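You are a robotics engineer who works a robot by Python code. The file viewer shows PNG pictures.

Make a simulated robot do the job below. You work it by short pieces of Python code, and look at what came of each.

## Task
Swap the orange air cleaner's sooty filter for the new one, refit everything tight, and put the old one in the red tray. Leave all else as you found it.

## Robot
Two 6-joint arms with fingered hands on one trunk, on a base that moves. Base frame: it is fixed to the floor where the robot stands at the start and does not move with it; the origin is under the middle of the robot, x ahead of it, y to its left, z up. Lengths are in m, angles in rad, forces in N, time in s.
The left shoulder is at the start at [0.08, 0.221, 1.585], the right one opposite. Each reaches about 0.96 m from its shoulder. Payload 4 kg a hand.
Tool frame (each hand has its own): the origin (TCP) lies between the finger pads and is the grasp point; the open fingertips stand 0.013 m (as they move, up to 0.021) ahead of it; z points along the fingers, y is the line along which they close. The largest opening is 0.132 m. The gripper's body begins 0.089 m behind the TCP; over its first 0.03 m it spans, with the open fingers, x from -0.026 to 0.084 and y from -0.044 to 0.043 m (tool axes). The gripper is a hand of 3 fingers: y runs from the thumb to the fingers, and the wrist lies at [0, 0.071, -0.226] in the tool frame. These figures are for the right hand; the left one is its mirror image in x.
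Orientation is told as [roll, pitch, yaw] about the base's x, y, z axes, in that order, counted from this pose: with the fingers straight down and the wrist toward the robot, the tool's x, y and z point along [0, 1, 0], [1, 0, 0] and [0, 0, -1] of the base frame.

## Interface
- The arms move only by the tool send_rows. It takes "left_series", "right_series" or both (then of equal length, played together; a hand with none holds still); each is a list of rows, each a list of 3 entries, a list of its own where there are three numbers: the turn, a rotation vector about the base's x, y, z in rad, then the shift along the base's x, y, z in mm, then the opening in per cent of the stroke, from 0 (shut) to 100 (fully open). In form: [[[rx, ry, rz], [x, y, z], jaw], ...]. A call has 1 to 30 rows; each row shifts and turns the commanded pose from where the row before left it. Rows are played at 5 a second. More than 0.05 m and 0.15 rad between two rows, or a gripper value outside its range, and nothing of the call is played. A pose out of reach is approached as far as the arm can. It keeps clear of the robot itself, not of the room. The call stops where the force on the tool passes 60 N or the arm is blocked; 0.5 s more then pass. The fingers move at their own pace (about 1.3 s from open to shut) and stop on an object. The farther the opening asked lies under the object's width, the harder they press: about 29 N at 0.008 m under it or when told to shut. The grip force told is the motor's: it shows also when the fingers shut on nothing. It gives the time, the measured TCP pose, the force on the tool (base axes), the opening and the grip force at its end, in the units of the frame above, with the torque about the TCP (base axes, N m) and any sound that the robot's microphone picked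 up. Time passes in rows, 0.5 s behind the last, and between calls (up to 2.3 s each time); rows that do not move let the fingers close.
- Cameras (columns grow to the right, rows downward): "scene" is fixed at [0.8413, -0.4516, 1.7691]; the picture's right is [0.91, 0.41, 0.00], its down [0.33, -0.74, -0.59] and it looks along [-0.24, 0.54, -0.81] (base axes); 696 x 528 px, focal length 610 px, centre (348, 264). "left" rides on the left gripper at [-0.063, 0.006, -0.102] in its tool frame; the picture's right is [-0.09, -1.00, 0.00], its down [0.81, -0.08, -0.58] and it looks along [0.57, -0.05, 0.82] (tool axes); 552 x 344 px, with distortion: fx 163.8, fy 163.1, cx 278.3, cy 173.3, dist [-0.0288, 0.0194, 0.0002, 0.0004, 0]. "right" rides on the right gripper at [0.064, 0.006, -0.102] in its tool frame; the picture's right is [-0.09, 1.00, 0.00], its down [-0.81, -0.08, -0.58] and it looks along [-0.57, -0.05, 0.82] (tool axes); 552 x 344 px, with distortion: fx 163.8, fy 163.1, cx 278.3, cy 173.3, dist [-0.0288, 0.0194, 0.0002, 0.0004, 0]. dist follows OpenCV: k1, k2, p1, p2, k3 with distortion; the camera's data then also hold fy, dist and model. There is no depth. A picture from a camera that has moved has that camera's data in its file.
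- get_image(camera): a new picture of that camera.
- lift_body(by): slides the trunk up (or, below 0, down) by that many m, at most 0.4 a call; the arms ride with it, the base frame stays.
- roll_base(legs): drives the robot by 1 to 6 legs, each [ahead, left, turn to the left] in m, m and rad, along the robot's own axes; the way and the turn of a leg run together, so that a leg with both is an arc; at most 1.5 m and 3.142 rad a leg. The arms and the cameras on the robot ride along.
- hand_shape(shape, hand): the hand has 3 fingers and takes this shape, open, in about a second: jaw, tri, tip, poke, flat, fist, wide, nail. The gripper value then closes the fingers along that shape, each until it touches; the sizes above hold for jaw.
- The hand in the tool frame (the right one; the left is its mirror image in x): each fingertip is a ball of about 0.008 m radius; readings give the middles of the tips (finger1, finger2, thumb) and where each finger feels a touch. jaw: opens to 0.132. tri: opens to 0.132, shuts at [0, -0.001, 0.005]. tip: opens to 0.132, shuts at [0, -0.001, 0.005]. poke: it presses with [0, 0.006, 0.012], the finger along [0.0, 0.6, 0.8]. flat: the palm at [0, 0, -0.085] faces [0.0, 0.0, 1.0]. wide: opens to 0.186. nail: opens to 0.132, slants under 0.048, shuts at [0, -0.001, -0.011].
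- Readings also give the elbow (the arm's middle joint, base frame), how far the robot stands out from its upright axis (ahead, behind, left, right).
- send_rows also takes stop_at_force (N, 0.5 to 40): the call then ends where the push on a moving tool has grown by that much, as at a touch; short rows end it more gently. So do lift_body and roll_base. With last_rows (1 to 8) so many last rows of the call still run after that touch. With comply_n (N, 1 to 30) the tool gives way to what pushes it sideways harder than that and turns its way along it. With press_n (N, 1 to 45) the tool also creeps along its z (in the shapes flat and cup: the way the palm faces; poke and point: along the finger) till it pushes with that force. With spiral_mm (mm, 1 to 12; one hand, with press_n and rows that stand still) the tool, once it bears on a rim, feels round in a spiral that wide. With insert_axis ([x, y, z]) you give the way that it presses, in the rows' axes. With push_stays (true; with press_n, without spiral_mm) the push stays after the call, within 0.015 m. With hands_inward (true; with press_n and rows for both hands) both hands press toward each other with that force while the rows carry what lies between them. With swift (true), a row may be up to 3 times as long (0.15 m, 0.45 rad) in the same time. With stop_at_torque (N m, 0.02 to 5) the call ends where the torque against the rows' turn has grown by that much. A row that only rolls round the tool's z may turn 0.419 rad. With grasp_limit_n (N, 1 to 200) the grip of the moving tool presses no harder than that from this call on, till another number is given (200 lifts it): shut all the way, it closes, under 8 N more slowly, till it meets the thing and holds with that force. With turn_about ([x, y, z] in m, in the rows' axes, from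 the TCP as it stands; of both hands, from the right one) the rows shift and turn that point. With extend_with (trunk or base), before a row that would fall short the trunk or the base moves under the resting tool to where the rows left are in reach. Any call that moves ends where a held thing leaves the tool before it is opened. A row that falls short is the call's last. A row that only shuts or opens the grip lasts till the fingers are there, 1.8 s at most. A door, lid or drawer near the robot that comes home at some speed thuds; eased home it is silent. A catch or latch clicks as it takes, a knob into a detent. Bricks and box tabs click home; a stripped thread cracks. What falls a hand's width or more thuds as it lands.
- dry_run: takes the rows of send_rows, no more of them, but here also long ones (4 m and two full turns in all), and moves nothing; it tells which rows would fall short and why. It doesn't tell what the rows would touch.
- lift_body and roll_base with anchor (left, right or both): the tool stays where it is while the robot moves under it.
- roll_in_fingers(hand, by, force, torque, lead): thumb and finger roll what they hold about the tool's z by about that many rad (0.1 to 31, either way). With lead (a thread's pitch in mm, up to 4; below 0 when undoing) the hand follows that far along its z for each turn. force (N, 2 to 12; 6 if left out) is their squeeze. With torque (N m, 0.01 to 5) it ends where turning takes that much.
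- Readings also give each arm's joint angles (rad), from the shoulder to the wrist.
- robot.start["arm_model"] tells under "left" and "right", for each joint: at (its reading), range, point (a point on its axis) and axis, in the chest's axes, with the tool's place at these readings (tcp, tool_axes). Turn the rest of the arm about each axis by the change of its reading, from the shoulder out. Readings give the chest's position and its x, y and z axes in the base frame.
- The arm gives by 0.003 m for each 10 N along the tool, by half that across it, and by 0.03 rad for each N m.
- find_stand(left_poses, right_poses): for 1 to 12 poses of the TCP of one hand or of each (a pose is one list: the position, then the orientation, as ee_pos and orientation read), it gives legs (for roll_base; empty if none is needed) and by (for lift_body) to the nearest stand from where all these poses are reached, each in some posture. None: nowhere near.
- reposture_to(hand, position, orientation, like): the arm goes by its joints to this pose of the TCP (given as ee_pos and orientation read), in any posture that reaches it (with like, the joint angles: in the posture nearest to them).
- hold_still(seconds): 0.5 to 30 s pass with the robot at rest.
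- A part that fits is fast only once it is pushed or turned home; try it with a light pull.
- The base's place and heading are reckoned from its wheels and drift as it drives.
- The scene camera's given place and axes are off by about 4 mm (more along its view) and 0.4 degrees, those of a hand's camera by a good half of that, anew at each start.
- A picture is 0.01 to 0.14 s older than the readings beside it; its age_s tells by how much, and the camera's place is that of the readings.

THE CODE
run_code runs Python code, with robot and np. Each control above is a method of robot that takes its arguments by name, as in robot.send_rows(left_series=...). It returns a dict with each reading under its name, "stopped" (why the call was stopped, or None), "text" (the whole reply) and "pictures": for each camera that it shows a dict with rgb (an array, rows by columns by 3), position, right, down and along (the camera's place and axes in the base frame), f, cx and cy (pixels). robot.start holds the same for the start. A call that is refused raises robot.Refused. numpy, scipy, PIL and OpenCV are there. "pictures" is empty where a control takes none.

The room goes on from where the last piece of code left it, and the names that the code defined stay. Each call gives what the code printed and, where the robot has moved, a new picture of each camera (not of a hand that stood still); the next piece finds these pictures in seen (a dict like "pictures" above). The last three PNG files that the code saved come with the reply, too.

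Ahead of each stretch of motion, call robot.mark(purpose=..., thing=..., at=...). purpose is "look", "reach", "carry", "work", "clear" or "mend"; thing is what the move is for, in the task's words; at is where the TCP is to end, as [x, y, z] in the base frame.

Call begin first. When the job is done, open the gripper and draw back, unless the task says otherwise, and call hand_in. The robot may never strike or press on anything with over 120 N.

Request:
begin()

```text
The code runs in /workdir/runs/start0.
time_s: 0.0
left_ee_pos: [0.4429, 0.5935, 0.985]
left_orientation: [0.0, 0.001, -0.002]
left_wrist_force: [-0.2, -0.3, 0.1]
left_moment: [-0.02, -0.02, 0.0]
left_finger_gap: 0.132
left_grip_force: 0.0
left_shape: jaw
left_fingertips: [[-0.0118, 0.0739, 0.0055], [0.0123, 0.0735, 0.0051], [0.0001, -0.0741, 0.0046]]
left_joint angles: [0.714, 0.564, 0.0, 0.894, -0.475, -1.977, -0.787]
left_elbow: [0.2558, 0.3729, 1.2908]
right_ee_pos: [0.6095, -0.3034, 0.9859]
right_orientation: [0.0, 0.003, 0.0]
right_wrist_force: [-0.3, 0.4, 0.1]
right_moment: [0.02, -0.04, -0.03]
right_finger_gap: 0.1317
right_grip_force: 0.1
right_shape: jaw
right_fingertips: [[0.0115, 0.0737, 0.0047], [-0.0122, 0.0746, 0.0048], [-0.0002, -0.0755, 0.0041]]
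right_joint angles: [0.138, 0.731, 0.0, 0.6, -0.098, -2.021, -0.15]
right_elbow: [0.3552, -0.2592, 1.3302]
trunk travel left (down, up): [-0.838, 0.002]
robot x, y, heading: [-0.0002, 0.0012, 0.0]
stands out: [0.739, 0.29, 0.649, 0.347]
chest position: [0.0048, 0.0007, 1.5866]
chest axes: [[1.0, 0.0, -0.0032], [0.0, 1.0, -0.0008], [0.0032, 0.0008, 1.0]]
at 0 s; pictures: scene, right, left
```

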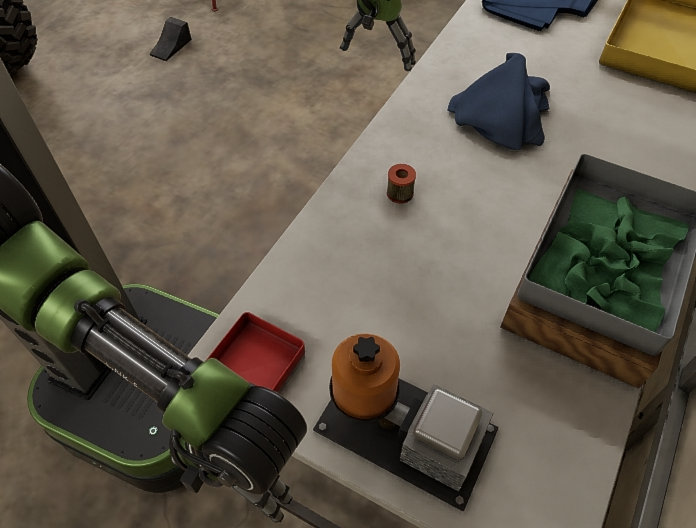

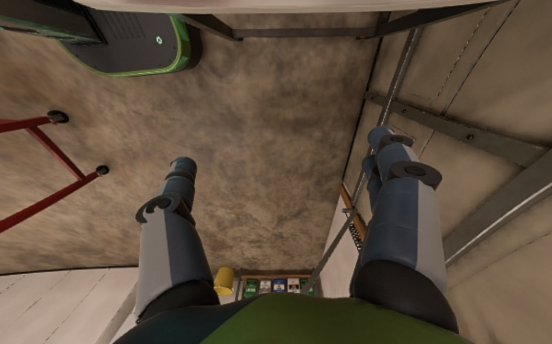

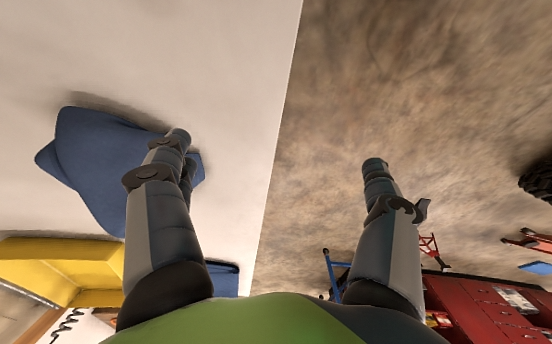

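```python
import cv2, json
from PIL import Image
s=robot.start
print(s.keys())
for k,v in s['pictures'].items():
    print(k,{a:(b if a!='rgb' else b.shape) for a,b in v.items()})
print(s['arm_model'])
def crop(p,x0,y0,x1,y1,sc=4,name='c.png',grid=True):
    im=p['rgb'][y0:y1,x0:x1]
    im=cv2.resize(im,None,fx=sc,fy=sc,interpolation=cv2.INTER_CUBIC).copy()
    if grid:
        st=10 if sc>=6 else 20
        for x in range((x0//st+1)*st,x1,st):
            X=int((x-x0+0.5)*sc); cv2.line(im,(X,0),(X,8),(255,255,0),1); cv2.putText(im,str(x),(X-12,20),0,0.4,(255,255,0),1)
        for y in range((y0//st+1)*st,y1,st):
            Y=int((y-y0+0.5)*sc); cv2.line(im,(0,Y),(8,Y),(255,255,0),1); cv2.putText(im,str(y),(10,Y+4),0,0.4,(255,255,0),1)
    Image.fromarray(im).save(name)
p=s['pictures']['scene']
crop(p,300,320,520,520,5,'a.png')
crop(p,365,145,440,220,12,'b.png')
crop(p,180,290,420,450,5,'c.png')
```

```text
dict_keys(['stopped', 'text', 'time_s', 'left_ee_pos', 'left_orientation', 'left_wrist_force', 'left_moment', 'left_finger_gap', 'left_grip_force', 'left_shape', 'left_fingertips', 'left_joint angles', 'left_elbow', 'right_ee_pos', 'right_orientation', 'right_wrist_force', 'right_moment', 'right_finger_gap', 'right_grip_force', 'right_shape', 'right_fingertips', 'right_joint angles', 'right_elbow', 'trunk travel left (down, up)', 'robot x, y, heading', 'stands out', 'chest position', 'chest axes', 'pictures', 'arm_model'])
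scene {'position': array([ 0.8413, -0.4516,  1.7691]), 'right': array([0.9139, 0.406 , 0.    ]), 'down': array([ 0.3273, -0.7367, -0.5917]), 'along': array([-0.2403,  0.5408, -0.8061]), 'f': 609.6, 'cx': 348.0, 'cy': 264.0, 'age_s': 0.095, 'rgb': (528, 696, 3)}
right {'position': array([ 0.6153, -0.239 ,  1.0894]), 'right': array([ 0.9957, -0.0925, -0.0039]), 'down': array([-0.0734, -0.815 ,  0.5748]), 'along': array([-0.0563, -0.572 , -0.8184]), 'f': 163.8, 'cx': 278.3, 'cy': 173.3, 'fy': 163.1, 'dist': array([-0.0288,  0.0194,  0.0002,  0.0004,  0.    ]), 'model': 'radial', 'age_s': 0.088, 'rgb': (344, 552, 3)}
left {'position': array([0.4475, 0.5315, 1.0872]), 'right': array([-9.957e-01, -9.330e-02,  9.000e-04]), 'down': array([-0.0759,  0.8157,  0.5735]), 'along': array([-0.0543,  0.571 , -0.8192]), 'f': 163.8, 'cx': 278.3, 'cy': 173.3, 'fy': 163.1, 'dist': array([-0.0288,  0.0194,  0.0002,  0.0004,  0.    ]), 'model': 'radial', 'age_s': 0.082, 'rgb': (344, 552, 3)}
{'left': {'at': [0.71384, 0.56461, 0.0, 0.89448, -0.47456, -1.97816, -0.78732], 'range': [[-1.8675, 1.8675], [-1.15192, 2.16421], [0.0, 0.0], [0.03491, 2.56563], [-2.86234, 2.86234], [-2.00713, 2.00713], [-3.00197, 3.00197]], 'point': [[0.0747, 0.2195, 0.1042], [0.075, 0.2196, 0.0005], [0.1208, 0.2591, -0.0943], [0.2518, 0.3722, -0.2953], [0.331, 0.4407, -0.3449], [0.5058, 0.592, -0.3701], [0.4611, 0.592, -0.424]], 'axis': [[-0.0032, -0.0008, 1.0], [0.6547, -0.7559, 0.0015], [0.0, 0.0, 0.0], [0.6547, -0.7559, 0.0015], [-0.7515, -0.6507, 0.1086], [0.5453, -0.7054, -0.4529], [0.6387, -0.0003, 0.7695]], 'slides': [False, False, False, False, False, False, False], 'tcp': [0.4363, 0.5921, -0.5961], 'tool_axes': [[-0.0002, 1.0, 0.0006], [1.0, 0.0002, 0.0054], [0.0054, 0.0006, -1.0]]}, 'right': {'at': [0.1384, 0.73129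, 0.0, 0.60092, -0.09844, -2.02196, -0.1494], 'range': [[-1.8675, 1.8675], [-1.15192, 2.16421], [0.0, 0.0], [0.03491, 2.56563], [-2.86234, 2.86234], [-2.00713, 2.00713], [-3.00197, 3.00197]], 'point': [[0.0747, -0.2221, 0.1038], [0.075, -0.222, 0.0002], [0.1497, -0.2323, -0.0833], [0.3518, -0.2603, -0.2527], [0.4485, -0.2737, -0.3152], [0.6725, -0.3048, -0.3694], [0.6277, -0.3047, -0.4233]], 'axis': [[0.0032, 0.0008, -1.0], [-0.1379, -0.9904, -0.0012], [0.0, 0.0, 0.0], [-0.1379, -0.9904, -0.0012], [0.9631, -0.1338, -0.2334], [-0.1145, -0.9889, 0.0944], [-0.639, 0.0006, -0.7692]], 'slides': [False, False, False, False, False, False, False], 'tcp': [0.6029, -0.3046, -0.5954], 'tool_axes': [[0.0, 1.0, 0.0007], [1.0, 0.0, 0.005], [0.005, 0.0007, -1.0]]}}
at 0 s; pictures: a.png, b.png, c.png
```

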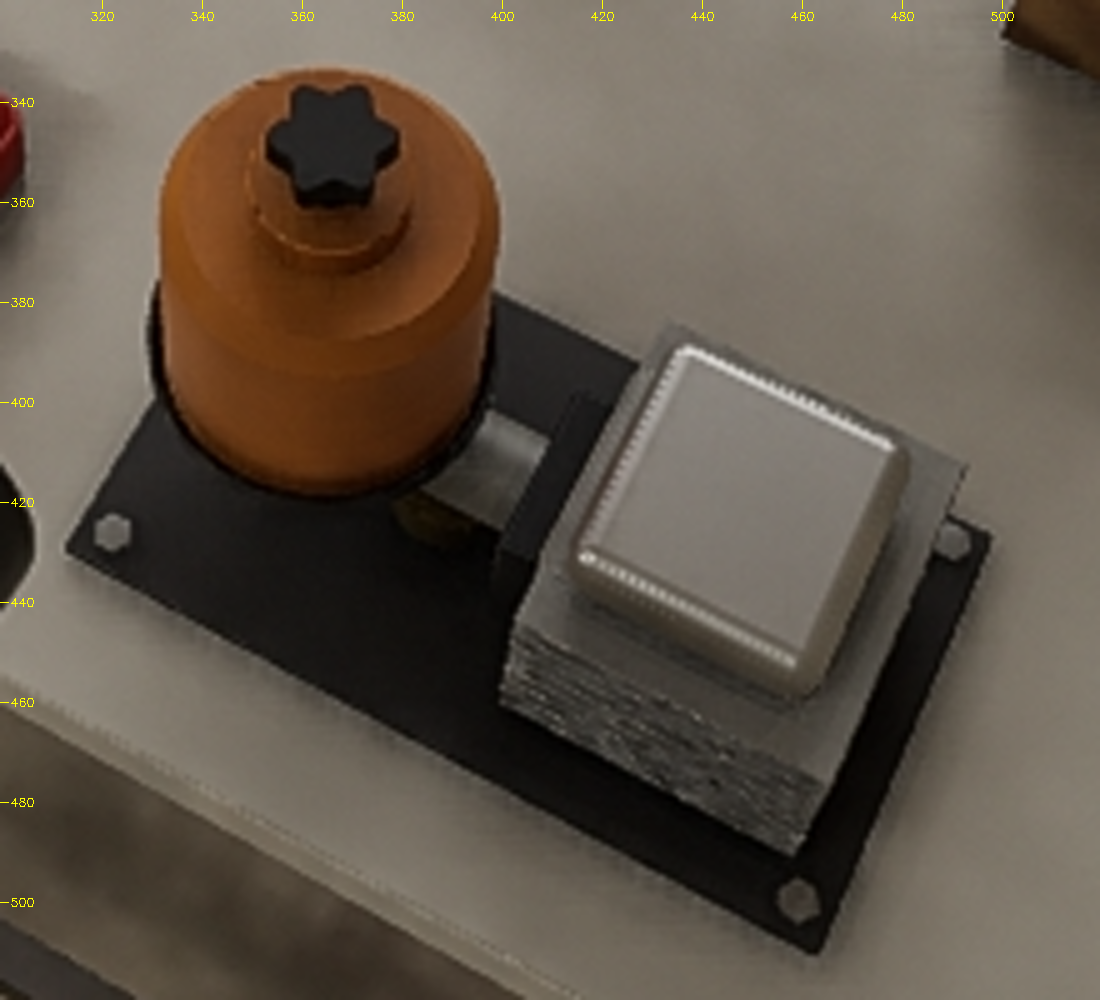

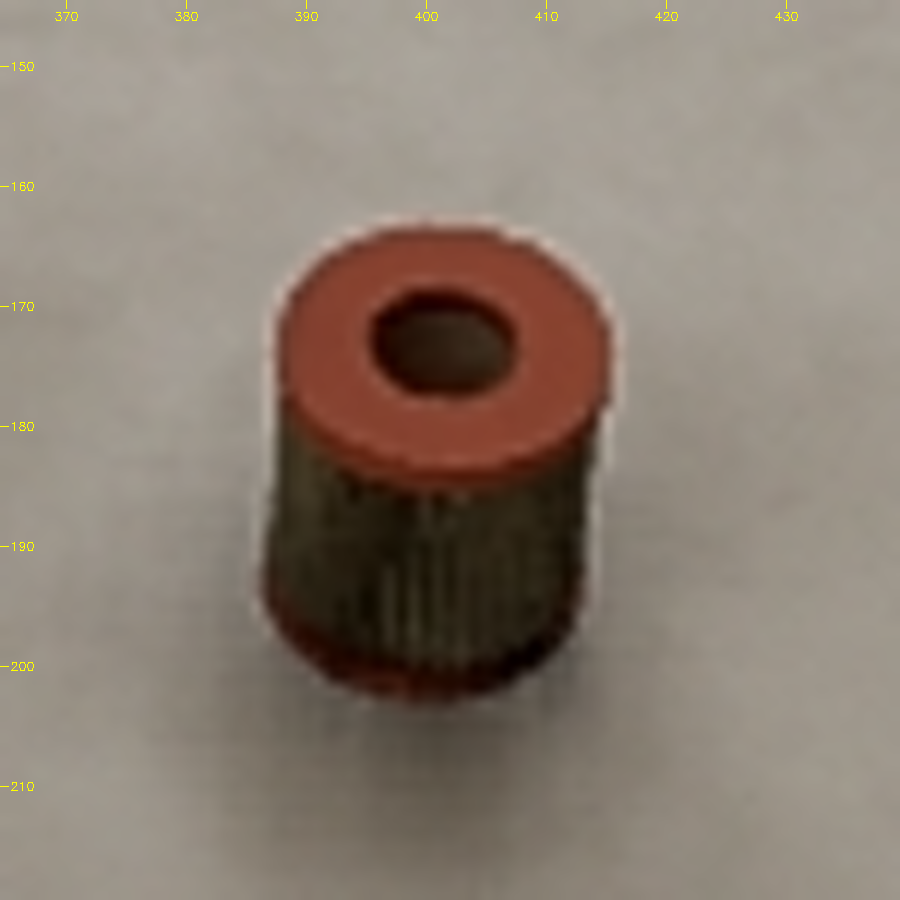

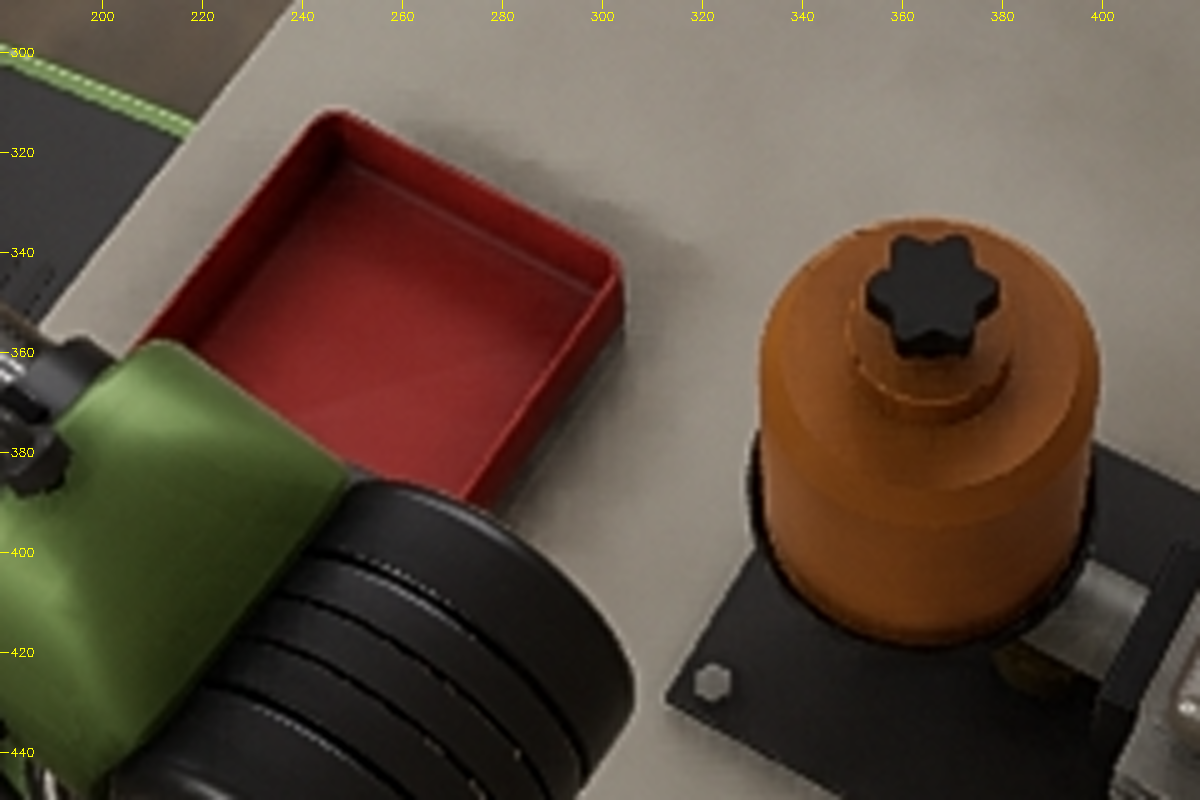

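```python
from scipy.spatial.transform import Rotation as Rot
from scipy.optimize import least_squares
def camR(p):
    R=np.array([p['right'],p['down'],p['along']],float).T
    u,s_,vt=np.linalg.svd(R); return u@vt
def camK(p): return np.array([[p['f'],0,p['cx']],[0,p.get('fy',p['f']),p['cy']],[0,0,1.]])
def camD(p): return np.array(p.get('dist',np.zeros(5)),float)
def ray(p,u,v):
    xy=cv2.undistortPointsIter(np.array([[[u,v]]],float),camK(p),camD(p),None,None,(cv2.TERM_CRITERIA_COUNT|cv2.TERM_CRITERIA_EPS,100,1e-10))[0,0]
    d=camR(p)@np.array([xy[0],xy[1],1]); return d/np.linalg.norm(d)
def atz(p,u,v,z):
    d=ray(p,u,v); o=np.array(p['position']); return o+d*(z-o[2])/d[2]
def proj(p,X):
    X=np.atleast_2d(X).astype(float); c=(X-np.array(p['position']))@camR(p)
    x=c[:,0]/c[:,2]; y=c[:,1]/c[:,2]; k1,k2,p1,p2,k3=camD(p); r2=x*x+y*y
    f=1+k1*r2+k2*r2**2+k3*r2**3
    xd=x*f+2*p1*x*y+p2*(r2+2*x*x); yd=y*f+p1*(r2+2*y*y)+2*p2*x*y
    K=camK(p); return np.stack([K[0,0]*xd+K[0,2],K[1,1]*yd+K[1,2]],1)
def tri(obs):
    A=np.zeros((3,3));b=np.zeros(3)
    for p,u,v in obs:
        d=ray(p,u,v);M=np.eye(3)-np.outer(d,d);A+=M;b+=M@np.array(p['position'])
    X=np.linalg.solve(A,b); return X,[ (proj(p,X)[0]-[u,v]).round(1) for p,u,v in obs]
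S0=s['pictures']['scene'];L0=s['pictures']['left'];R0=s['pictures']['right']
crop(L0,0,0,552,344,2,'a.png')
crop(R0,0,0,552,344,2,'b.png')
crop(S0,330,0,696,264,3,'c.png')
for z in [0.75,0.8,0.85,0.9]:
    print(z,'scene edge',atz(S0,238,290,z).round(3),atz(S0,466,0,z).round(3),'left edge',atz(L0,303,0,z).round(3),atz(L0,252,280,z).round(3))
```

```text
0.75 scene edge [0.362 0.083 0.75 ] [0.461 1.288 0.75 ] left edge [0.418 0.457 0.75 ] [0.491 1.392 0.75 ]
0.8 scene edge [0.385 0.057 0.8  ] [0.48  1.202 0.8  ] left edge [0.423 0.468 0.8  ] [0.485 1.264 0.8  ]
0.85 scene edge [0.409 0.031 0.85 ] [0.498 1.117 0.85 ] left edge [0.427 0.479 0.85 ] [0.478 1.137 0.85 ]
0.9 scene edge [0.432 0.004 0.9  ] [0.517 1.032 0.9  ] left edge [0.431 0.49  0.9  ] [0.472 1.009 0.9  ]
at 0 s; pictures: a.png, b.png, c.png
```

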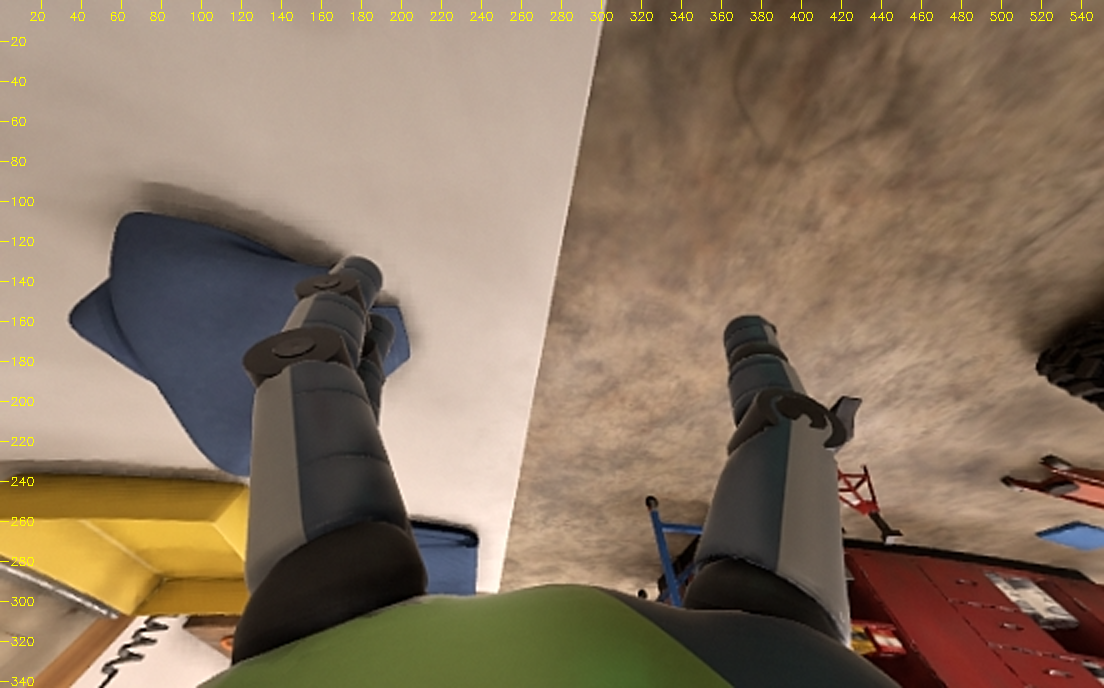

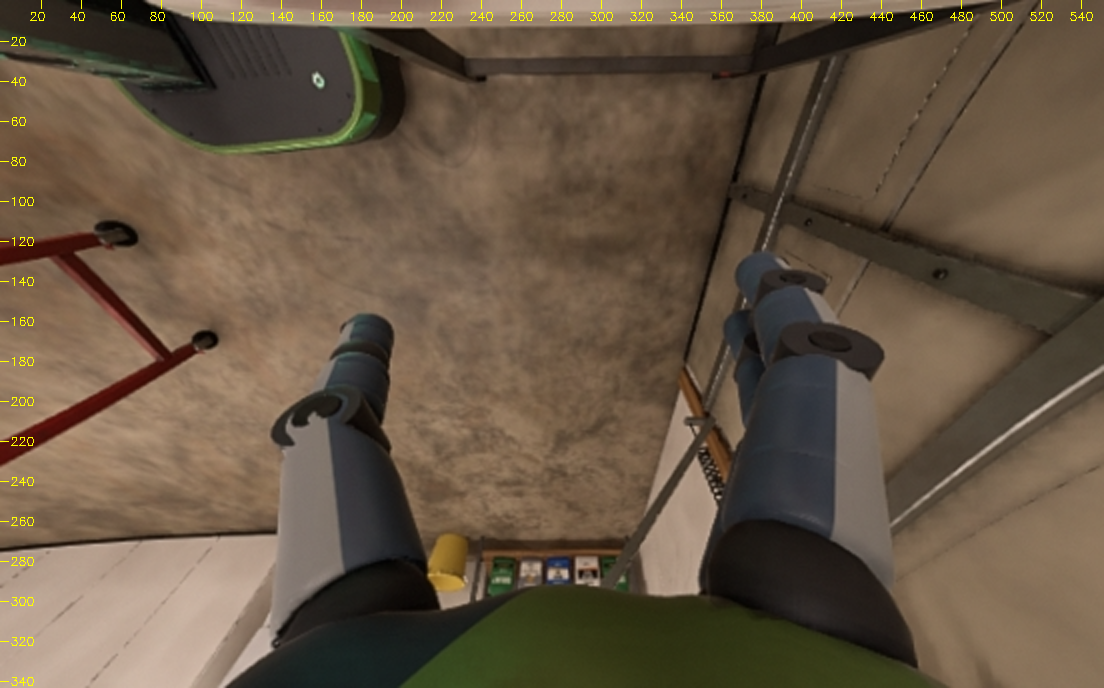

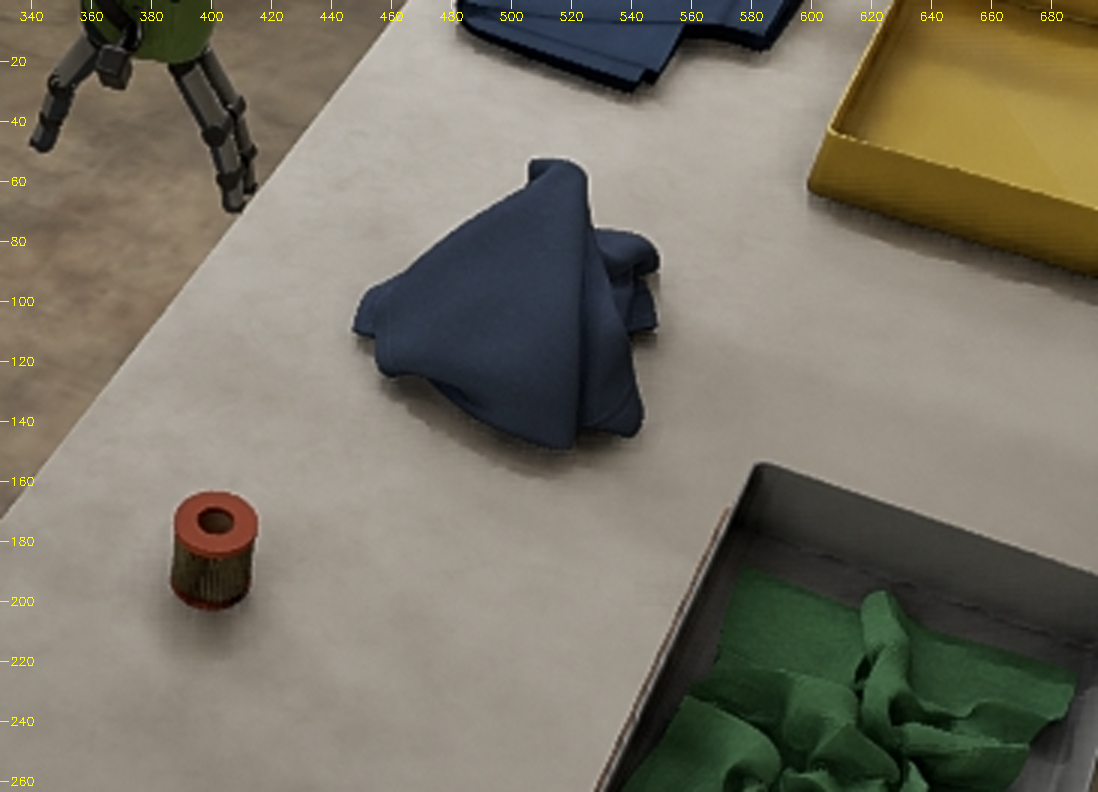

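```python
zt=0.805
for n,(u,v) in dict(p1=(313,429),p2=(463,509.5),p3=(497.5,427),b1=(322,426),b2=(459,499.5),b3=(490,427.5)).items():
    print(n,atz(S0,u,v,zt+0.006).round(4))
print('table right edge',atz(S0,300,456,zt).round(3),atz(S0,410,519,zt).round(3))
print('tray',[atz(S0,u,v,zt+0.03).round(3) for u,v in [(246,310),(306,342),(275,390),(207,359)]])
print('tray floor',[atz(S0,u,v,zt+0.003).round(3) for u,v in [(247,321),(300,349)]])
print('filter bottom',atz(S0,399.6,192.5,zt).round(4))
for z in [0.85,0.86,0.87,0.88]: print(z,'filter top',atz(S0,401.5,173.2,z).round(4), np.linalg.norm(atz(S0,387.5,173.2,z)-atz(S0,415.5,173.2,z)),np.linalg.norm(atz(S0,395.3,173.2,z)-atz(S0,407.6,173.2,z)))
for z in np.arange(0.82,1.03,0.02):
    print(round(z,2),'knob',atz(S0,366,347.5,z).round(4),'w',np.linalg.norm(atz(S0,352.5,347.5,z)-atz(S0,379.5,347.5,z)).round(4),'base',atz(S0,363.7,388,z).round(4),np.linalg.norm(atz(S0,329,388,z)-atz(S0,398.5,388,z)).round(4))
```

```text
p1 [ 0.6389 -0.1362  0.811 ]
p2 [ 0.9    -0.1574  0.811 ]
p3 [ 0.9122 -0.0111  0.811 ]
b1 [ 0.6501 -0.1257  0.811 ]
b2 [ 0.89   -0.1459  0.811 ]
b3 [ 0.9013 -0.0169  0.811 ]
table right edge [ 0.638 -0.183  0.805] [ 0.832 -0.201  0.805]
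tray [array([0.437, 0.007, 0.835]), array([ 0.564, -0.008,  0.835]), array([ 0.558, -0.11 ,  0.835]), array([ 0.425, -0.106,  0.835])]
tray floor [array([ 0.438, -0.   ,  0.808]), array([ 0.553, -0.012,  0.808])]
filter bottom [0.5779 0.4141 0.805 ]
0.85 filter top [0.574  0.4267 0.85  ] 0.05879770908898016 0.02582899370978085
0.86 filter top [0.5769 0.4172 0.86  ] 0.058157977731249845 0.025547968862541192
0.87 filter top [0.5798 0.4076 0.87  ] 0.057518246373519724 0.02526694401530184
0.88 filter top [0.5827 0.3981 0.88  ] 0.05687851501578966 0.02498591916806233
0.82 knob [0.6611 0.0318 0.82  ] w 0.0474 base [ 0.6875 -0.0404  0.82  ] 0.1168
0.84 knob [0.6649 0.0216 0.84  ] w 0.0464 base [ 0.6907 -0.0491  0.84  ] 0.1143
0.86 knob [0.6687 0.0114 0.86  ] w 0.0454 base [ 0.694  -0.0578  0.86  ] 0.1119
0.88 knob [0.6725 0.0012 0.88  ] w 0.0444 base [ 0.6972 -0.0664  0.88  ] 0.1094
0.9 knob [ 0.6763 -0.009   0.9   ] w 0.0434 base [ 0.7004 -0.0751  0.9   ] 0.1069
0.92 knob [ 0.6801 -0.0191  0.92  ] w 0.0424 base [ 0.7037 -0.0837  0.92  ] 0.1045
0.94 knob [ 0.6839 -0.0293  0.94  ] w 0.0414 base [ 0.7069 -0.0924  0.94  ] 0.102
0.96 knob [ 0.6877 -0.0395  0.96  ] w 0.0404 base [ 0.7102 -0.1011  0.96  ] 0.0996
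0.98 knob [ 0.6915 -0.0497  0.98  ] w 0.0394 base [ 0.7134 -0.1097  0.98  ] 0.0971
1.0 knob [ 0.6953 -0.0599  1.    ] w 0.0384 base [ 0.7167 -0.1184  1.    ] 0.0946
1.02 knob [ 0.6991 -0.0701  1.02  ] w 0.0374 base [ 0.7199 -0.1271  1.02  ] 0.0922
at 0 s; pictures: none, as the robot has not moved
```

```python
Rref=np.array([[0,1,0],[1,0,0],[0,0,-1.]]).T
def Rof(o): return Rot.from_euler('xyz',o).as_matrix()@Rref
AM=s['arm_model']
def fk(h,q):
    m=AM[h]; R=np.eye(3); t=np.zeros(3); pts=[]
    for i in range(7):
        a=np.array(m['axis'][i]); p=np.array(m['point'][i]); pts.append(R@p+t)
        if np.linalg.norm(a)<0.5: continue
        Ri=Rot.from_rotvec(a/np.linalg.norm(a)*(q[i]-m['at'][i])).as_matrix()
        t=t+R@(p-Ri@p); R=R@Ri
    return R@np.array(m['tcp'])+t, R@np.array(m['tool_axes']).T, pts
def ik(h,pos,R,chest,q0=None,head=0):
    m=AM[h]; idx=[0,1,3,4,5,6]; rg=np.array(m['range'])[idx]
    C=Rot.from_euler('z',head).as_matrix()
    pc=C.T@(np.array(pos)-chest); Rc=C.T@R
    q0=np.array(m['at'] if q0 is None else q0)
    def f(x):
        q=np.zeros(7);q[idx]=x;p,RR,_=fk(h,q)
        return np.r_[p-pc,0.3*Rot.from_matrix(RR@Rc.T).as_rotvec()]
    r=least_squares(f,np.clip(q0[idx],rg[:,0]+1e-3,rg[:,1]-1e-3),bounds=(rg[:,0],rg[:,1]),max_nfev=60)
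    q=np.zeros(7);q[idx]=r.x
    return q,np.linalg.norm(r.fun)
for dx,dz in [(0,0),(0,-0.2),(0.08,-0.1),(0.08,-0.2)]:
  ch=np.array([0.0048+dx,0.0007,1.5866+dz])
  print('dx,dz',dx,dz)
  for h in ['right','left']:
    for yaw in [-2.0,-1.57,-1.0,-0.5,0,0.5,1.0,1.57,2.0]:
        out=[]
        for z in [0.92,1.01,1.14]:
            q,e=ik(h,[0.698,-0.068,z],Rof([0,0,yaw]),ch); out.append('%.3f %s'%(e,q[[0,1,3,4,5,6]].round(1)))
        print('  ',h,yaw,' | '.join(out))
```

```text
.9  0.2 -0.3 -1.5 -0.4] | 0.080 [-0.5  1.   0.2 -0.3 -1.7 -0.5] | 0.043 [-0.5  1.2  0.2 -0.3 -1.9 -0.5]
   left -0.5 0.122 [-0.4  0.9  0.2 -0.  -1.6 -0. ] | 0.087 [-0.4  1.   0.2 -0.  -1.8 -0.1] | 0.050 [-0.4  1.2  0.2 -0.  -2.  -0.1]
   left 0 0.118 [-0.4  0.9  0.2  0.3 -1.6  0.3] | 0.083 [-0.4  1.   0.2  0.3 -1.7  0.4] | 0.046 [-0.4  1.2  0.2  0.3 -1.9  0.4]
   left 0.5 0.105 [-0.4  0.9  0.2  0.5 -1.4  0.7] | 0.069 [-0.4  1.   0.2  0.5 -1.6  0.8] | 0.030 [-0.4  1.2  0.2  0.5 -1.8  0.9]
   left 1.0 0.085 [-0.3  0.9  0.2  0.7 -1.2  1. ] | 0.047 [-0.3  1.   0.2  0.7 -1.3  1.1] | 0.007 [-0.3  1.2  0.2  0.7 -1.6  1.3]
   left 1.57 0.060 [-0.3  0.9  0.2  0.8 -0.9  1.4] | 0.019 [-0.3  1.   0.2  0.8 -1.   1.5] | 0.000 [-0.3  0.9  0.8  0.7 -1.4  1.9]
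   left 2.0 0.043 [-0.4  0.8  0.2  0.8 -0.6  1.8] | 0.000 [-0.4  1.   0.2  0.7 -0.8  1.9] | 0.000 [-0.4  0.8  1.   0.5 -1.2  2.3]
dx,dz 0 -0.2
   right -2.0 0.000 [-0.1  0.6  1.2  0.6 -1.4  2.2] | 0.000 [-0.2  0.7  1.3  0.6 -1.6  2.3] | 0.000 [-0.2  0.9  1.4  0.6 -1.8  2.4]
   right -1.57 0.000 [-0.1  0.7  1.   0.7 -1.6  1.8] | 0.000 [-0.1  0.8  1.2  0.7 -1.8  1.9] | 0.000 [-0.1  0.9  1.3  0.8 -2.   2.1]
   right -1.0 0.000 [-0.1  0.9  0.6  0.6 -1.8  1.2] | 0.006 [-0.1  0.9  0.9  0.7 -2.   1.4] | 0.045 [-0.1  1.4  0.3  0.7 -2.   1.4]
   right -0.5 0.008 [-0.2  1.1  0.2  0.4 -1.9  0.7] | 0.009 [-0.2  1.3  0.   0.4 -1.9  0.7] | 0.046 [-0.2  1.5  0.   0.5 -2.   0.8]
   right 0 0.019 [-0.2  1.1  0.2  0.2 -2.   0.2] | 0.016 [-0.2  1.3  0.   0.2 -2.   0.2] | 0.087 [-0.2  1.5  0.   0.2 -2.   0.3]
   right 0.5 0.019 [-0.3  1.1  0.2 -0.2 -2.  -0.2] | 0.015 [-0.3  1.3  0.  -0.2 -2.  -0.3] | 0.086 [-0.3  1.5  0.  -0.2 -2.  -0.3]
   right 1.0 0.008 [-0.3  1.1  0.2 -0.4 -1.9 -0.7] | 0.009 [-0.3  1.3  0.  -0.4 -1.9 -0.7] | 0.045 [-0.3  1.5  0.  -0.5 -2.  -0.8]
   right 1.57 0.000 [-0.3  0.9  0.7 -0.7 -1.8 -1.3] | 0.000 [-0.3  0.9  0.9 -0.7 -2.  -1.5] | 0.046 [-0.3  1.3  0.6 -0.7 -2.  -1.5]
   right 2.0 0.000 [-0.4  0.7  1.  -0.7 -1.6 -1.7] | 0.000 [-0.4  0.8  1.1 -0.7 -1.8 -1.9] | 0.000 [-0.4  0.9  1.2 -0.8 -2.  -2. ]
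   left -2.0 0.005 [-0.5  1.1  0.2 -0.7 -1.5 -1.3] | 0.000 [-0.5  1.   0.7 -0.7 -1.7 -1.6] | 0.000 [-0.5  1.1  0.8 -0.8 -1.9 -1.8]
   left -1.57 0.027 [-0.5  1.1  0.2 -0.6 -1.7 -1. ] | 0.008 [-0.5  1.3  0.2 -0.6 -1.8 -1.1] | 0.004 [-0.5  1.4  0.3 -0.7 -2.  -1.2]
   left -1.0 0.047 [-0.5  1.2  0.2 -0.3 -1.9 -0.5] | 0.029 [-0.5  1.3  0.2 -0.4 -2.  -0.6] | 0.043 [-0.5  1.5  0.  -0.4 -2.  -0.6]
   left -0.5 0.055 [-0.4  1.2  0.2 -0.  -2.  -0.1] | 0.039 [-0.4  1.3  0.1 -0.  -2.  -0.1] | 0.074 [-0.4  1.5  0.  -0.  -2.  -0.1]
   left 0 0.050 [-0.4  1.2  0.2  0.3 -1.9  0.4] | 0.033 [-0.4  1.3  0.1  0.3 -2.   0.4] | 0.055 [-0.4  1.5  0.   0.3 -2.   0.5]
   left 0.5 0.035 [-0.4  1.1  0.2  0.5 -1.8  0.8] | 0.016 [-0.4  1.3  0.2  0.5 -1.9  0.9] | 0.005 [-0.4  1.5  0.1  0.6 -2.   1. ]
   left 1.0 0.012 [-0.3  1.1  0.2  0.7 -1.5  1.2] | 0.000 [-0.3  1.1  0.5  0.7 -1.8  1.4] | 0.000 [-0.3  1.2  0.7  0.8 -2.   1.6]
   left 1.57 0.000 [-0.3  0.9  0.7  0.7 -1.4  1.8] | 0.000 [-0.3  0.9  0.9  0.7 -1.6  2. ] | 0.000 [-0.3  1.   1.1  0.7 -1.8  2.2]
   left 2.0 0.000 [-0.4  0.8  0.9  0.5 -1.2  2.3] | 0.000 [-0.4  0.8  1.1  0.5 -1.4  2.4] | 0.000 [-0.4  1.   1.2  0.5 -1.6  2.5]
dx,dz 0.08 -0.1
   right -2.0 0.000 [-0.2  0.4  1.3  0.6 -1.3  2.1] | 0.000 [-0.2  0.4  1.5  0.6 -1.5  2.2] | 0.000 [-0.2  0.5  1.7  0.6 -1.8  2.4]
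   right -1.57 0.000 [-0.2  0.5  1.2  0.7 -1.5  1.7] | 0.000 [-0.2  0.5  1.4  0.7 -1.7  1.9] | 0.000 [-0.2  0.6  1.6  0.8 -1.9  2.1]
   right -1.0 0.000 [-0.2  0.6  0.9  0.6 -1.8  1.2] | 0.000 [-0.2  0.6  1.2  0.7 -2.   1.4] | 0.068 [-0.2  0.7  1.3  0.8 -2.   1.6]
   right -0.5 0.000 [-0.2  0.7  0.7  0.5 -2.   0.8] | 0.044 [-0.2  0.9  0.5  0.5 -2.   0.8] | 0.077 [-0.2  1.3  0.   0.5 -2.   0.8]
   right 0 0.000 [-0.2  0.8  0.5  0.2 -2.   0.3] | 0.033 [-0.2  1.2  0.   0.2 -2.   0.2] | 0.089 [-0.3  1.3  0.   0.2 -2.   0.3]
   right 0.5 0.000 [-0.3  0.8  0.5 -0.1 -2.  -0.2] | 0.032 [-0.3  1.2  0.  -0.1 -2.  -0.2] | 0.091 [-0.3  1.3  0.  -0.2 -2.  -0.2]
   right 1.0 0.000 [-0.4  0.7  0.7 -0.4 -2.  -0.7] | 0.044 [-0.4  1.   0.4 -0.4 -2.  -0.7] | 0.077 [-0.3  1.3  0.  -0.4 -2.  -0.7]
   right 1.57 0.000 [-0.4  0.6  0.9 -0.7 -1.8 -1.2] | 0.000 [-0.4  0.6  1.2 -0.7 -2.  -1.4] | 0.066 [-0.4  0.7  1.3 -0.8 -2.  -1.6]
   right 2.0 0.000 [-0.4  0.5  1.1 -0.7 -1.6 -1.6] | 0.000 [-0.4  0.5  1.3 -0.7 -1.8 -1.8] | 0.000 [-0.4  0.6  1.5 -0.8 -2.  -2. ]
   left -2.0 0.000 [-0.6  0.8  0.6 -0.7 -1.5 -1.3] | 0.000 [-0.6  0.7  1.  -0.7 -1.8 -1.5] | 0.004 [-0.6  0.8  1.2 -0.8 -2.  -1.7]
   left -1.57 0.008 [-0.6  1.   0.2 -0.6 -1.6 -0.9] | 0.000 [-0.6  0.8  0.8 -0.6 -2.  -1.1] | 0.048 [-0.6  1.2  0.4 -0.6 -2.  -1.1]
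   left -1.0 0.027 [-0.5  1.   0.2 -0.3 -1.8 -0.4] | 0.001 [-0.5  1.1  0.3 -0.3 -2.  -0.5] | 0.038 [-0.5  1.4  0.  -0.3 -2.  -0.5]
   left -0.5 0.032 [-0.5  1.   0.2 -0.  -1.8 -0. ] | 0.004 [-0.5  1.1  0.2 -0.  -2.  -0. ] | 0.054 [-0.5  1.3  0.  -0.  -2.  -0. ]
   left 0 0.027 [-0.4  1.   0.2  0.3 -1.8  0.4] | 0.001 [-0.4  1.1  0.3  0.3 -2.   0.5] | 0.039 [-0.5  1.4  0.   0.3 -2.   0.5]
   left 0.5 0.012 [-0.4  1.   0.2  0.5 -1.6  0.8] | 0.000 [-0.4  0.9  0.7  0.6 -2.   1. ] | 0.045 [-0.4  1.3  0.2  0.6 -2.   1. ]
   left 1.0 0.000 [-0.4  0.8  0.6  0.7 -1.5  1.3] | 0.000 [-0.4  0.7  1.   0.7 -1.8  1.5] | 0.006 [-0.4  0.8  1.2  0.8 -2.   1.7]
   left 1.57 0.000 [-0.4  0.6  0.9  0.7 -1.3  1.8] | 0.000 [-0.4  0.6  1.2  0.6 -1.5  2. ] | 0.000 [-0.4  0.7  1.4  0.7 -1.8  2.2]
   left 2.0 0.000 [-0.4  0.5  1.1  0.5 -1.1  2.3] | 0.000 [-0.4  0.5  1.3  0.5 -1.3  2.4] | 0.000 [-0.4  0.6  1.5  0.4 -1.6  2.6]
dx,dz 0.08 -0.2
   right -2.0 0.000 [-0.2  0.4  1.5  0.6 -1.5  2.3] | 0.000 [-0.2  0.5  1.7  0.6 -1.7  2.4] | 0.000 [-0.2  0.7  1.8  0.6 -1.9  2.5]
   right -1.57 0.000 [-0.2  0.5  1.4  0.7 -1.7  1.9] | 0.000 [-0.2  0.6  1.6  0.7 -1.9  2. ] | 0.026 [-0.2  0.7  1.6  0.8 -2.   2.2]
   right -1.0 0.004 [-0.2  0.6  1.2  0.7 -2.   1.4] | 0.053 [-0.2  0.7  1.3  0.8 -2.   1.6] | 0.106 [-0.2  1.5  0.   0.7 -2.   1.3]
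   right -0.5 0.048 [-0.2  1.   0.4  0.5 -2.   0.8] | 0.069 [-0.2  1.3  0.   0.5 -2.   0.8] | 0.111 [-0.2  1.5  0.   0.5 -2.   0.9]
   right 0 0.036 [-0.2  1.2  0.   0.2 -2.   0.3] | 0.073 [-0.3  1.3  0.   0.2 -2.   0.3] | 0.142 [-0.3  1.4  0.   0.2 -2.   0.4]
   right 0.5 0.035 [-0.3  1.2  0.  -0.1 -2.  -0.2] | 0.074 [-0.3  1.3  0.  -0.1 -2.  -0.2] | 0.144 [-0.3  1.4  0.  -0.2 -2.  -0.3]
   right 1.0 0.047 [-0.4  1.   0.3 -0.4 -2.  -0.7] | 0.068 [-0.3  1.3  0.  -0.4 -2.  -0.7] | 0.115 [-0.3  1.5  0.  -0.5 -2.  -0.9]
   right 1.57 0.002 [-0.4  0.6  1.2 -0.7 -2.  -1.4] | 0.051 [-0.4  0.6  1.3 -0.8 -2.  -1.6] | 0.107 [-0.4  1.5  0.  -0.7 -2.  -1.3]
   right 2.0 0.000 [-0.4  0.5  1.4 -0.7 -1.8 -1.8] | 0.000 [-0.4  0.6  1.5 -0.8 -2.  -1.9] | 0.043 [-0.4  0.7  1.6 -0.9 -2.  -2.2]
   left -2.0 0.000 [-0.6  0.7  1.  -0.7 -1.8 -1.5] | 0.000 [-0.6  0.8  1.2 -0.8 -2.  -1.7] | 0.046 [-0.6  0.9  1.2 -0.8 -2.  -1.9]
   left -1.57 0.000 [-0.6  0.8  0.8 -0.6 -2.  -1.1] | 0.039 [-0.6  1.1  0.6 -0.6 -2.  -1.2] | 0.056 [-0.6  1.5  0.  -0.6 -2.  -1.1]
   left -1.0 0.004 [-0.5  1.1  0.3 -0.3 -2.  -0.5] | 0.024 [-0.5  1.3  0.  -0.3 -2.  -0.5] | 0.087 [-0.5  1.5  0.  -0.4 -2.  -0.6]
   left -0.5 0.002 [-0.5  1.2  0.2 -0.  -2.  -0. ] | 0.036 [-0.5  1.3  0.  -0.  -2.  -0. ] | 0.110 [-0.5  1.5  0.  -0.  -2.  -0. ]
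   left 0 0.004 [-0.4  1.1  0.3  0.3 -2.   0.5] | 0.025 [-0.4  1.3  0.   0.3 -2.   0.5] | 0.088 [-0.5  1.5  0.   0.3 -2.   0.6]
   left 0.5 0.001 [-0.4  0.9  0.7  0.6 -2.   1. ] | 0.039 [-0.4  1.2  0.4  0.6 -2.   1. ] | 0.055 [-0.4  1.5  0.   0.6 -2.   1.1]
   left 1.0 0.000 [-0.4  0.7  1.   0.7 -1.8  1.5] | 0.000 [-0.4  0.8  1.2  0.8 -2.   1.7] | 0.048 [-0.4  0.9  1.2  0.8 -2.   1.9]
   left 1.57 0.000 [-0.4  0.6  1.2  0.6 -1.5  2. ] | 0.000 [-0.4  0.7  1.4  0.6 -1.7  2.2] | 0.000 [-0.4  0.8  1.5  0.7 -1.9  2.3]
   left 2.0 0.000 [-0.4  0.5  1.4  0.5 -1.3  2.4] | 0.000 [-0.4  0.6  1.5  0.4 -1.5  2.5] | 0.000 [-0.4  0.8  1.6  0.5 -1.8  2.6]
at 0 s; pictures: none, as the robot has not moved
```

```python
st={'r':s}
def cur(h): 
    r=st['r']; return np.array(r[h+'_ee_pos'],float),Rof(r[h+'_orientation'])
def show(r,keys=None):
    st['r']=r
    print(r['text'] if keys is None else '\n'.join(l for l in r['text'].split('\n') if any(k in l for k in keys)))
    if r['stopped']: print('STOPPED',r['stopped'])
def ease(t): return t*t*(3-2*t)
def trap(t,a=0.25):
    t=np.clip(t,0,1); v=1/(1-a)
    return np.where(t<a,v*t*t/(2*a),np.where(t>1-a,1-v*(1-t)**2/(2*a),v*(t-a/2)))
from scipy.interpolate import splprep,splev
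def polyline(pts,blend=0.04):
    pts=[np.array(p,float) for p in pts]; out=[pts[0]]
    for i in range(1,len(pts)-1):
        a,b,c=pts[i-1],pts[i],pts[i+1]
        d=min(blend,0.5*np.linalg.norm(b-a),0.5*np.linalg.norm(c-b))
        p0=b+(a-b)/max(np.linalg.norm(a-b),1e-9)*d;p1=b+(c-b)/max(np.linalg.norm(c-b),1e-9)*d
        for t in np.linspace(0,1,9): out.append((1-t)**2*p0+2*t*(1-t)*b+t*t*p1)
    out.append(pts[-1]); return np.array(out)
def mkrows(h,pts,ori=None,jaw=(100,100),n=None,v=0.035,w=0.12,blend=0.04,rot=(0,1),jw=(0,1),start=None):
    p0,R0_=cur(h) if start is None else start
    P=polyline([p0]+list(pts),blend); L=np.r_[0,np.cumsum(np.linalg.norm(np.diff(P,axis=0),axis=1))]
    rv=np.zeros(3) if ori is None else Rot.from_matrix(Rof(ori)@R0_.T).as_rotvec()
    if n is None: n=int(np.ceil(max(L[-1]/v,np.linalg.norm(rv)/w/(rot[1]-rot[0]))/0.75))+1
    n=max(n,2); T=np.linspace(0,1,n+1); u=trap(T)
    Q=np.stack([np.interp(u*L[-1],L,P[:,i]) for i in range(3)],1)
    ur=trap((T-rot[0])/(rot[1]-rot[0])); uj=np.clip((T-jw[0])/(jw[1]-jw[0]),0,1)
    if np.isscalar(jaw): jaw=(jaw,jaw)
    return [[(rv*(ur[i+1]-ur[i])).tolist(),((Q[i+1]-Q[i])*1000).tolist(),float(jaw[0]+(jaw[1]-jaw[0])*uj[i+1])] for i in range(n)]
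for dz in [-0.15,-0.18,-0.21]:
  ch=np.array([0.0048,0.0007,1.5866+dz]); print(dz)
  for h,yaw,P in [('right',-1.9,[[0.698,-0.068,0.98],[0.698,-0.068,1.12],[0.62,-0.3,1.1]]),('left',1.9,[[0.698,-0.068,0.92],[0.698,-0.068,1.12],[0.495,-0.055,0.86],[0.495,-0.055,1.08],[0.578,0.414,0.85],[0.62,0.2,0.88],[0.578,0.414,1.05]])]:
    for p_ in P:
        q,e=ik(h,p_,Rof([0,0,yaw]),ch); print('  ',h,p_,round(e,3),q[[0,1,3,4,5,6]].round(2))
rr=mkrows('right',[[0.63,-0.26,1.08],[0.685,-0.10,1.27]],[0,0,-1.9],n=24,rot=(0,0.8),blend=0.1)
lr=mkrows('left',[[0.47,0.55,1.06],[0.555,0.39,1.20]],[0,0,1.9],n=24,rot=(0,0.8),blend=0.1)
print(robot.dry_run(left_series=lr,right_series=rr)['text'])
```

```text
-0.15
   right [0.698, -0.068, 0.98] 0.0 [-0.14  0.66  1.14  0.61 -1.46  2.08]
   right [0.698, -0.068, 1.12] 0.0 [-0.14  0.78  1.35  0.62 -1.73  2.27]
   right [0.62, -0.3, 1.1] 0.005 [ 0.27  0.59  1.62  0.79 -2.01  2.06]
   left [0.698, -0.068, 0.92] 0.0 [-0.36  0.8   0.71  0.59 -1.1   2.09]
   left [0.698, -0.068, 1.12] 0.0 [-0.36  0.87  1.16  0.52 -1.55  2.38]
   left [0.495, -0.055, 0.86] 0.0 [-0.49  0.17  1.55  0.49 -1.21  2.33]
   left [0.495, -0.055, 1.08] 0.0 [-0.49  0.36  1.96  0.46 -1.75  2.61]
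   left [0.578, 0.414, 0.85] 0.054 [ 0.51  0.98  0.03  0.72 -1.36  1.11]
   left [0.62, 0.2, 0.88] 0.0 [ 0.09  0.38  1.3   0.68 -1.51  1.83]
   left [0.578, 0.414, 1.05] 0.019 [ 0.5   0.53  1.54  0.79 -2.01  1.8 ]
-0.18
   right [0.698, -0.068, 0.98] 0.0 [-0.14  0.67  1.2   0.61 -1.52  2.13]
   right [0.698, -0.068, 1.12] 0.0 [-0.14  0.82  1.36  0.62 -1.78  2.31]
   right [0.62, -0.3, 1.1] 0.019 [ 0.27  0.62  1.64  0.81 -2.01  2.1 ]
   left [0.698, -0.068, 0.92] 0.0 [-0.36  0.78  0.83  0.57 -1.19  2.16]
   left [0.698, -0.068, 1.12] 0.0 [-0.36  0.91  1.18  0.52 -1.6   2.41]
   left [0.495, -0.055, 0.86] 0.0 [-0.49  0.17  1.63  0.48 -1.28  2.38]
   left [0.495, -0.055, 1.08] 0.0 [-0.49  0.41  1.99  0.47 -1.82  2.65]
   left [0.578, 0.414, 0.85] 0.067 [ 0.51  1.02  0.03  0.71 -1.42  1.15]
   left [0.62, 0.2, 0.88] 0.0 [ 0.09  0.38  1.39  0.67 -1.57  1.88]
   left [0.578, 0.414, 1.05] 0.034 [ 0.49  0.55  1.57  0.81 -2.01  1.86]
-0.21
   right [0.698, -0.068, 0.98] 0.0 [-0.14  0.69  1.25  0.61 -1.58  2.17]
   right [0.698, -0.068, 1.12] 0.0 [-0.14  0.86  1.38  0.63 -1.82  2.34]
   right [0.62, -0.3, 1.1] 0.033 [ 0.27  0.66  1.65  0.83 -2.01  2.15]
   left [0.698, -0.068, 0.92] 0.0 [-0.36  0.78  0.92  0.55 -1.26  2.21]
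   left [0.698, -0.068, 1.12] 0.0 [-0.36  0.95  1.19  0.52 -1.65  2.43]
   left [0.495, -0.055, 0.86] 0.0 [-0.49  0.19  1.7   0.47 -1.36  2.42]
   left [0.495, -0.055, 1.08] 0.0 [-0.49  0.47  2.01  0.48 -1.89  2.68]
   left [0.578, 0.414, 0.85] 0.0 [ 0.5   0.45  1.28  0.71 -1.81  1.55]
   left [0.62, 0.2, 0.88] 0.0 [ 0.09  0.4   1.46  0.68 -1.64  1.93]
   left [0.578, 0.414, 1.05] 0.048 [ 0.49  0.58  1.6   0.84 -2.01  1.91]
left hand would fall short: row 3, 4, 5, 6, 7, 8, 9, 10, 11, 12, 13, 14, 15, 16, 17, 18, 19, 20, 21, 22, 23 (row 3: joint 5 at its end (1 is at the shoulder); short by 0.007 m and 0.052 rad; no clear posture reaches the last pose from here; it does with the base -0.071 m ahead and 0.071 to the left; it does with the tool turned by [0.087, -0.244, 0.0] rad about the base axes; with extend_with the robot looks for a place from which the rows are in reach)
right hand would fall short: row 2, 3, 4, 5, 6, 7, 8, 9, 10, 11, 12, 13, 14, 15, 16, 17, 18, 19, 21, 24 (row 2: joint 5 at its end (1 is at the shoulder); short by 0.005 m and 0.035 rad; another posture of the arm reaches the last pose; with extend_with the robot looks for a place from which the rows are in reach)
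left fingertips at the last pose, as now bent (base frame): [[0.54, 0.463, 1.196], [0.518, 0.455, 1.196], [0.578, 0.318, 1.197]]
right fingertips at the last pose, as now bent (base frame): [[0.67, -0.174, 1.267], [0.647, -0.166, 1.266], [0.707, -0.029, 1.267]]
at 0 s; pictures: scene
```

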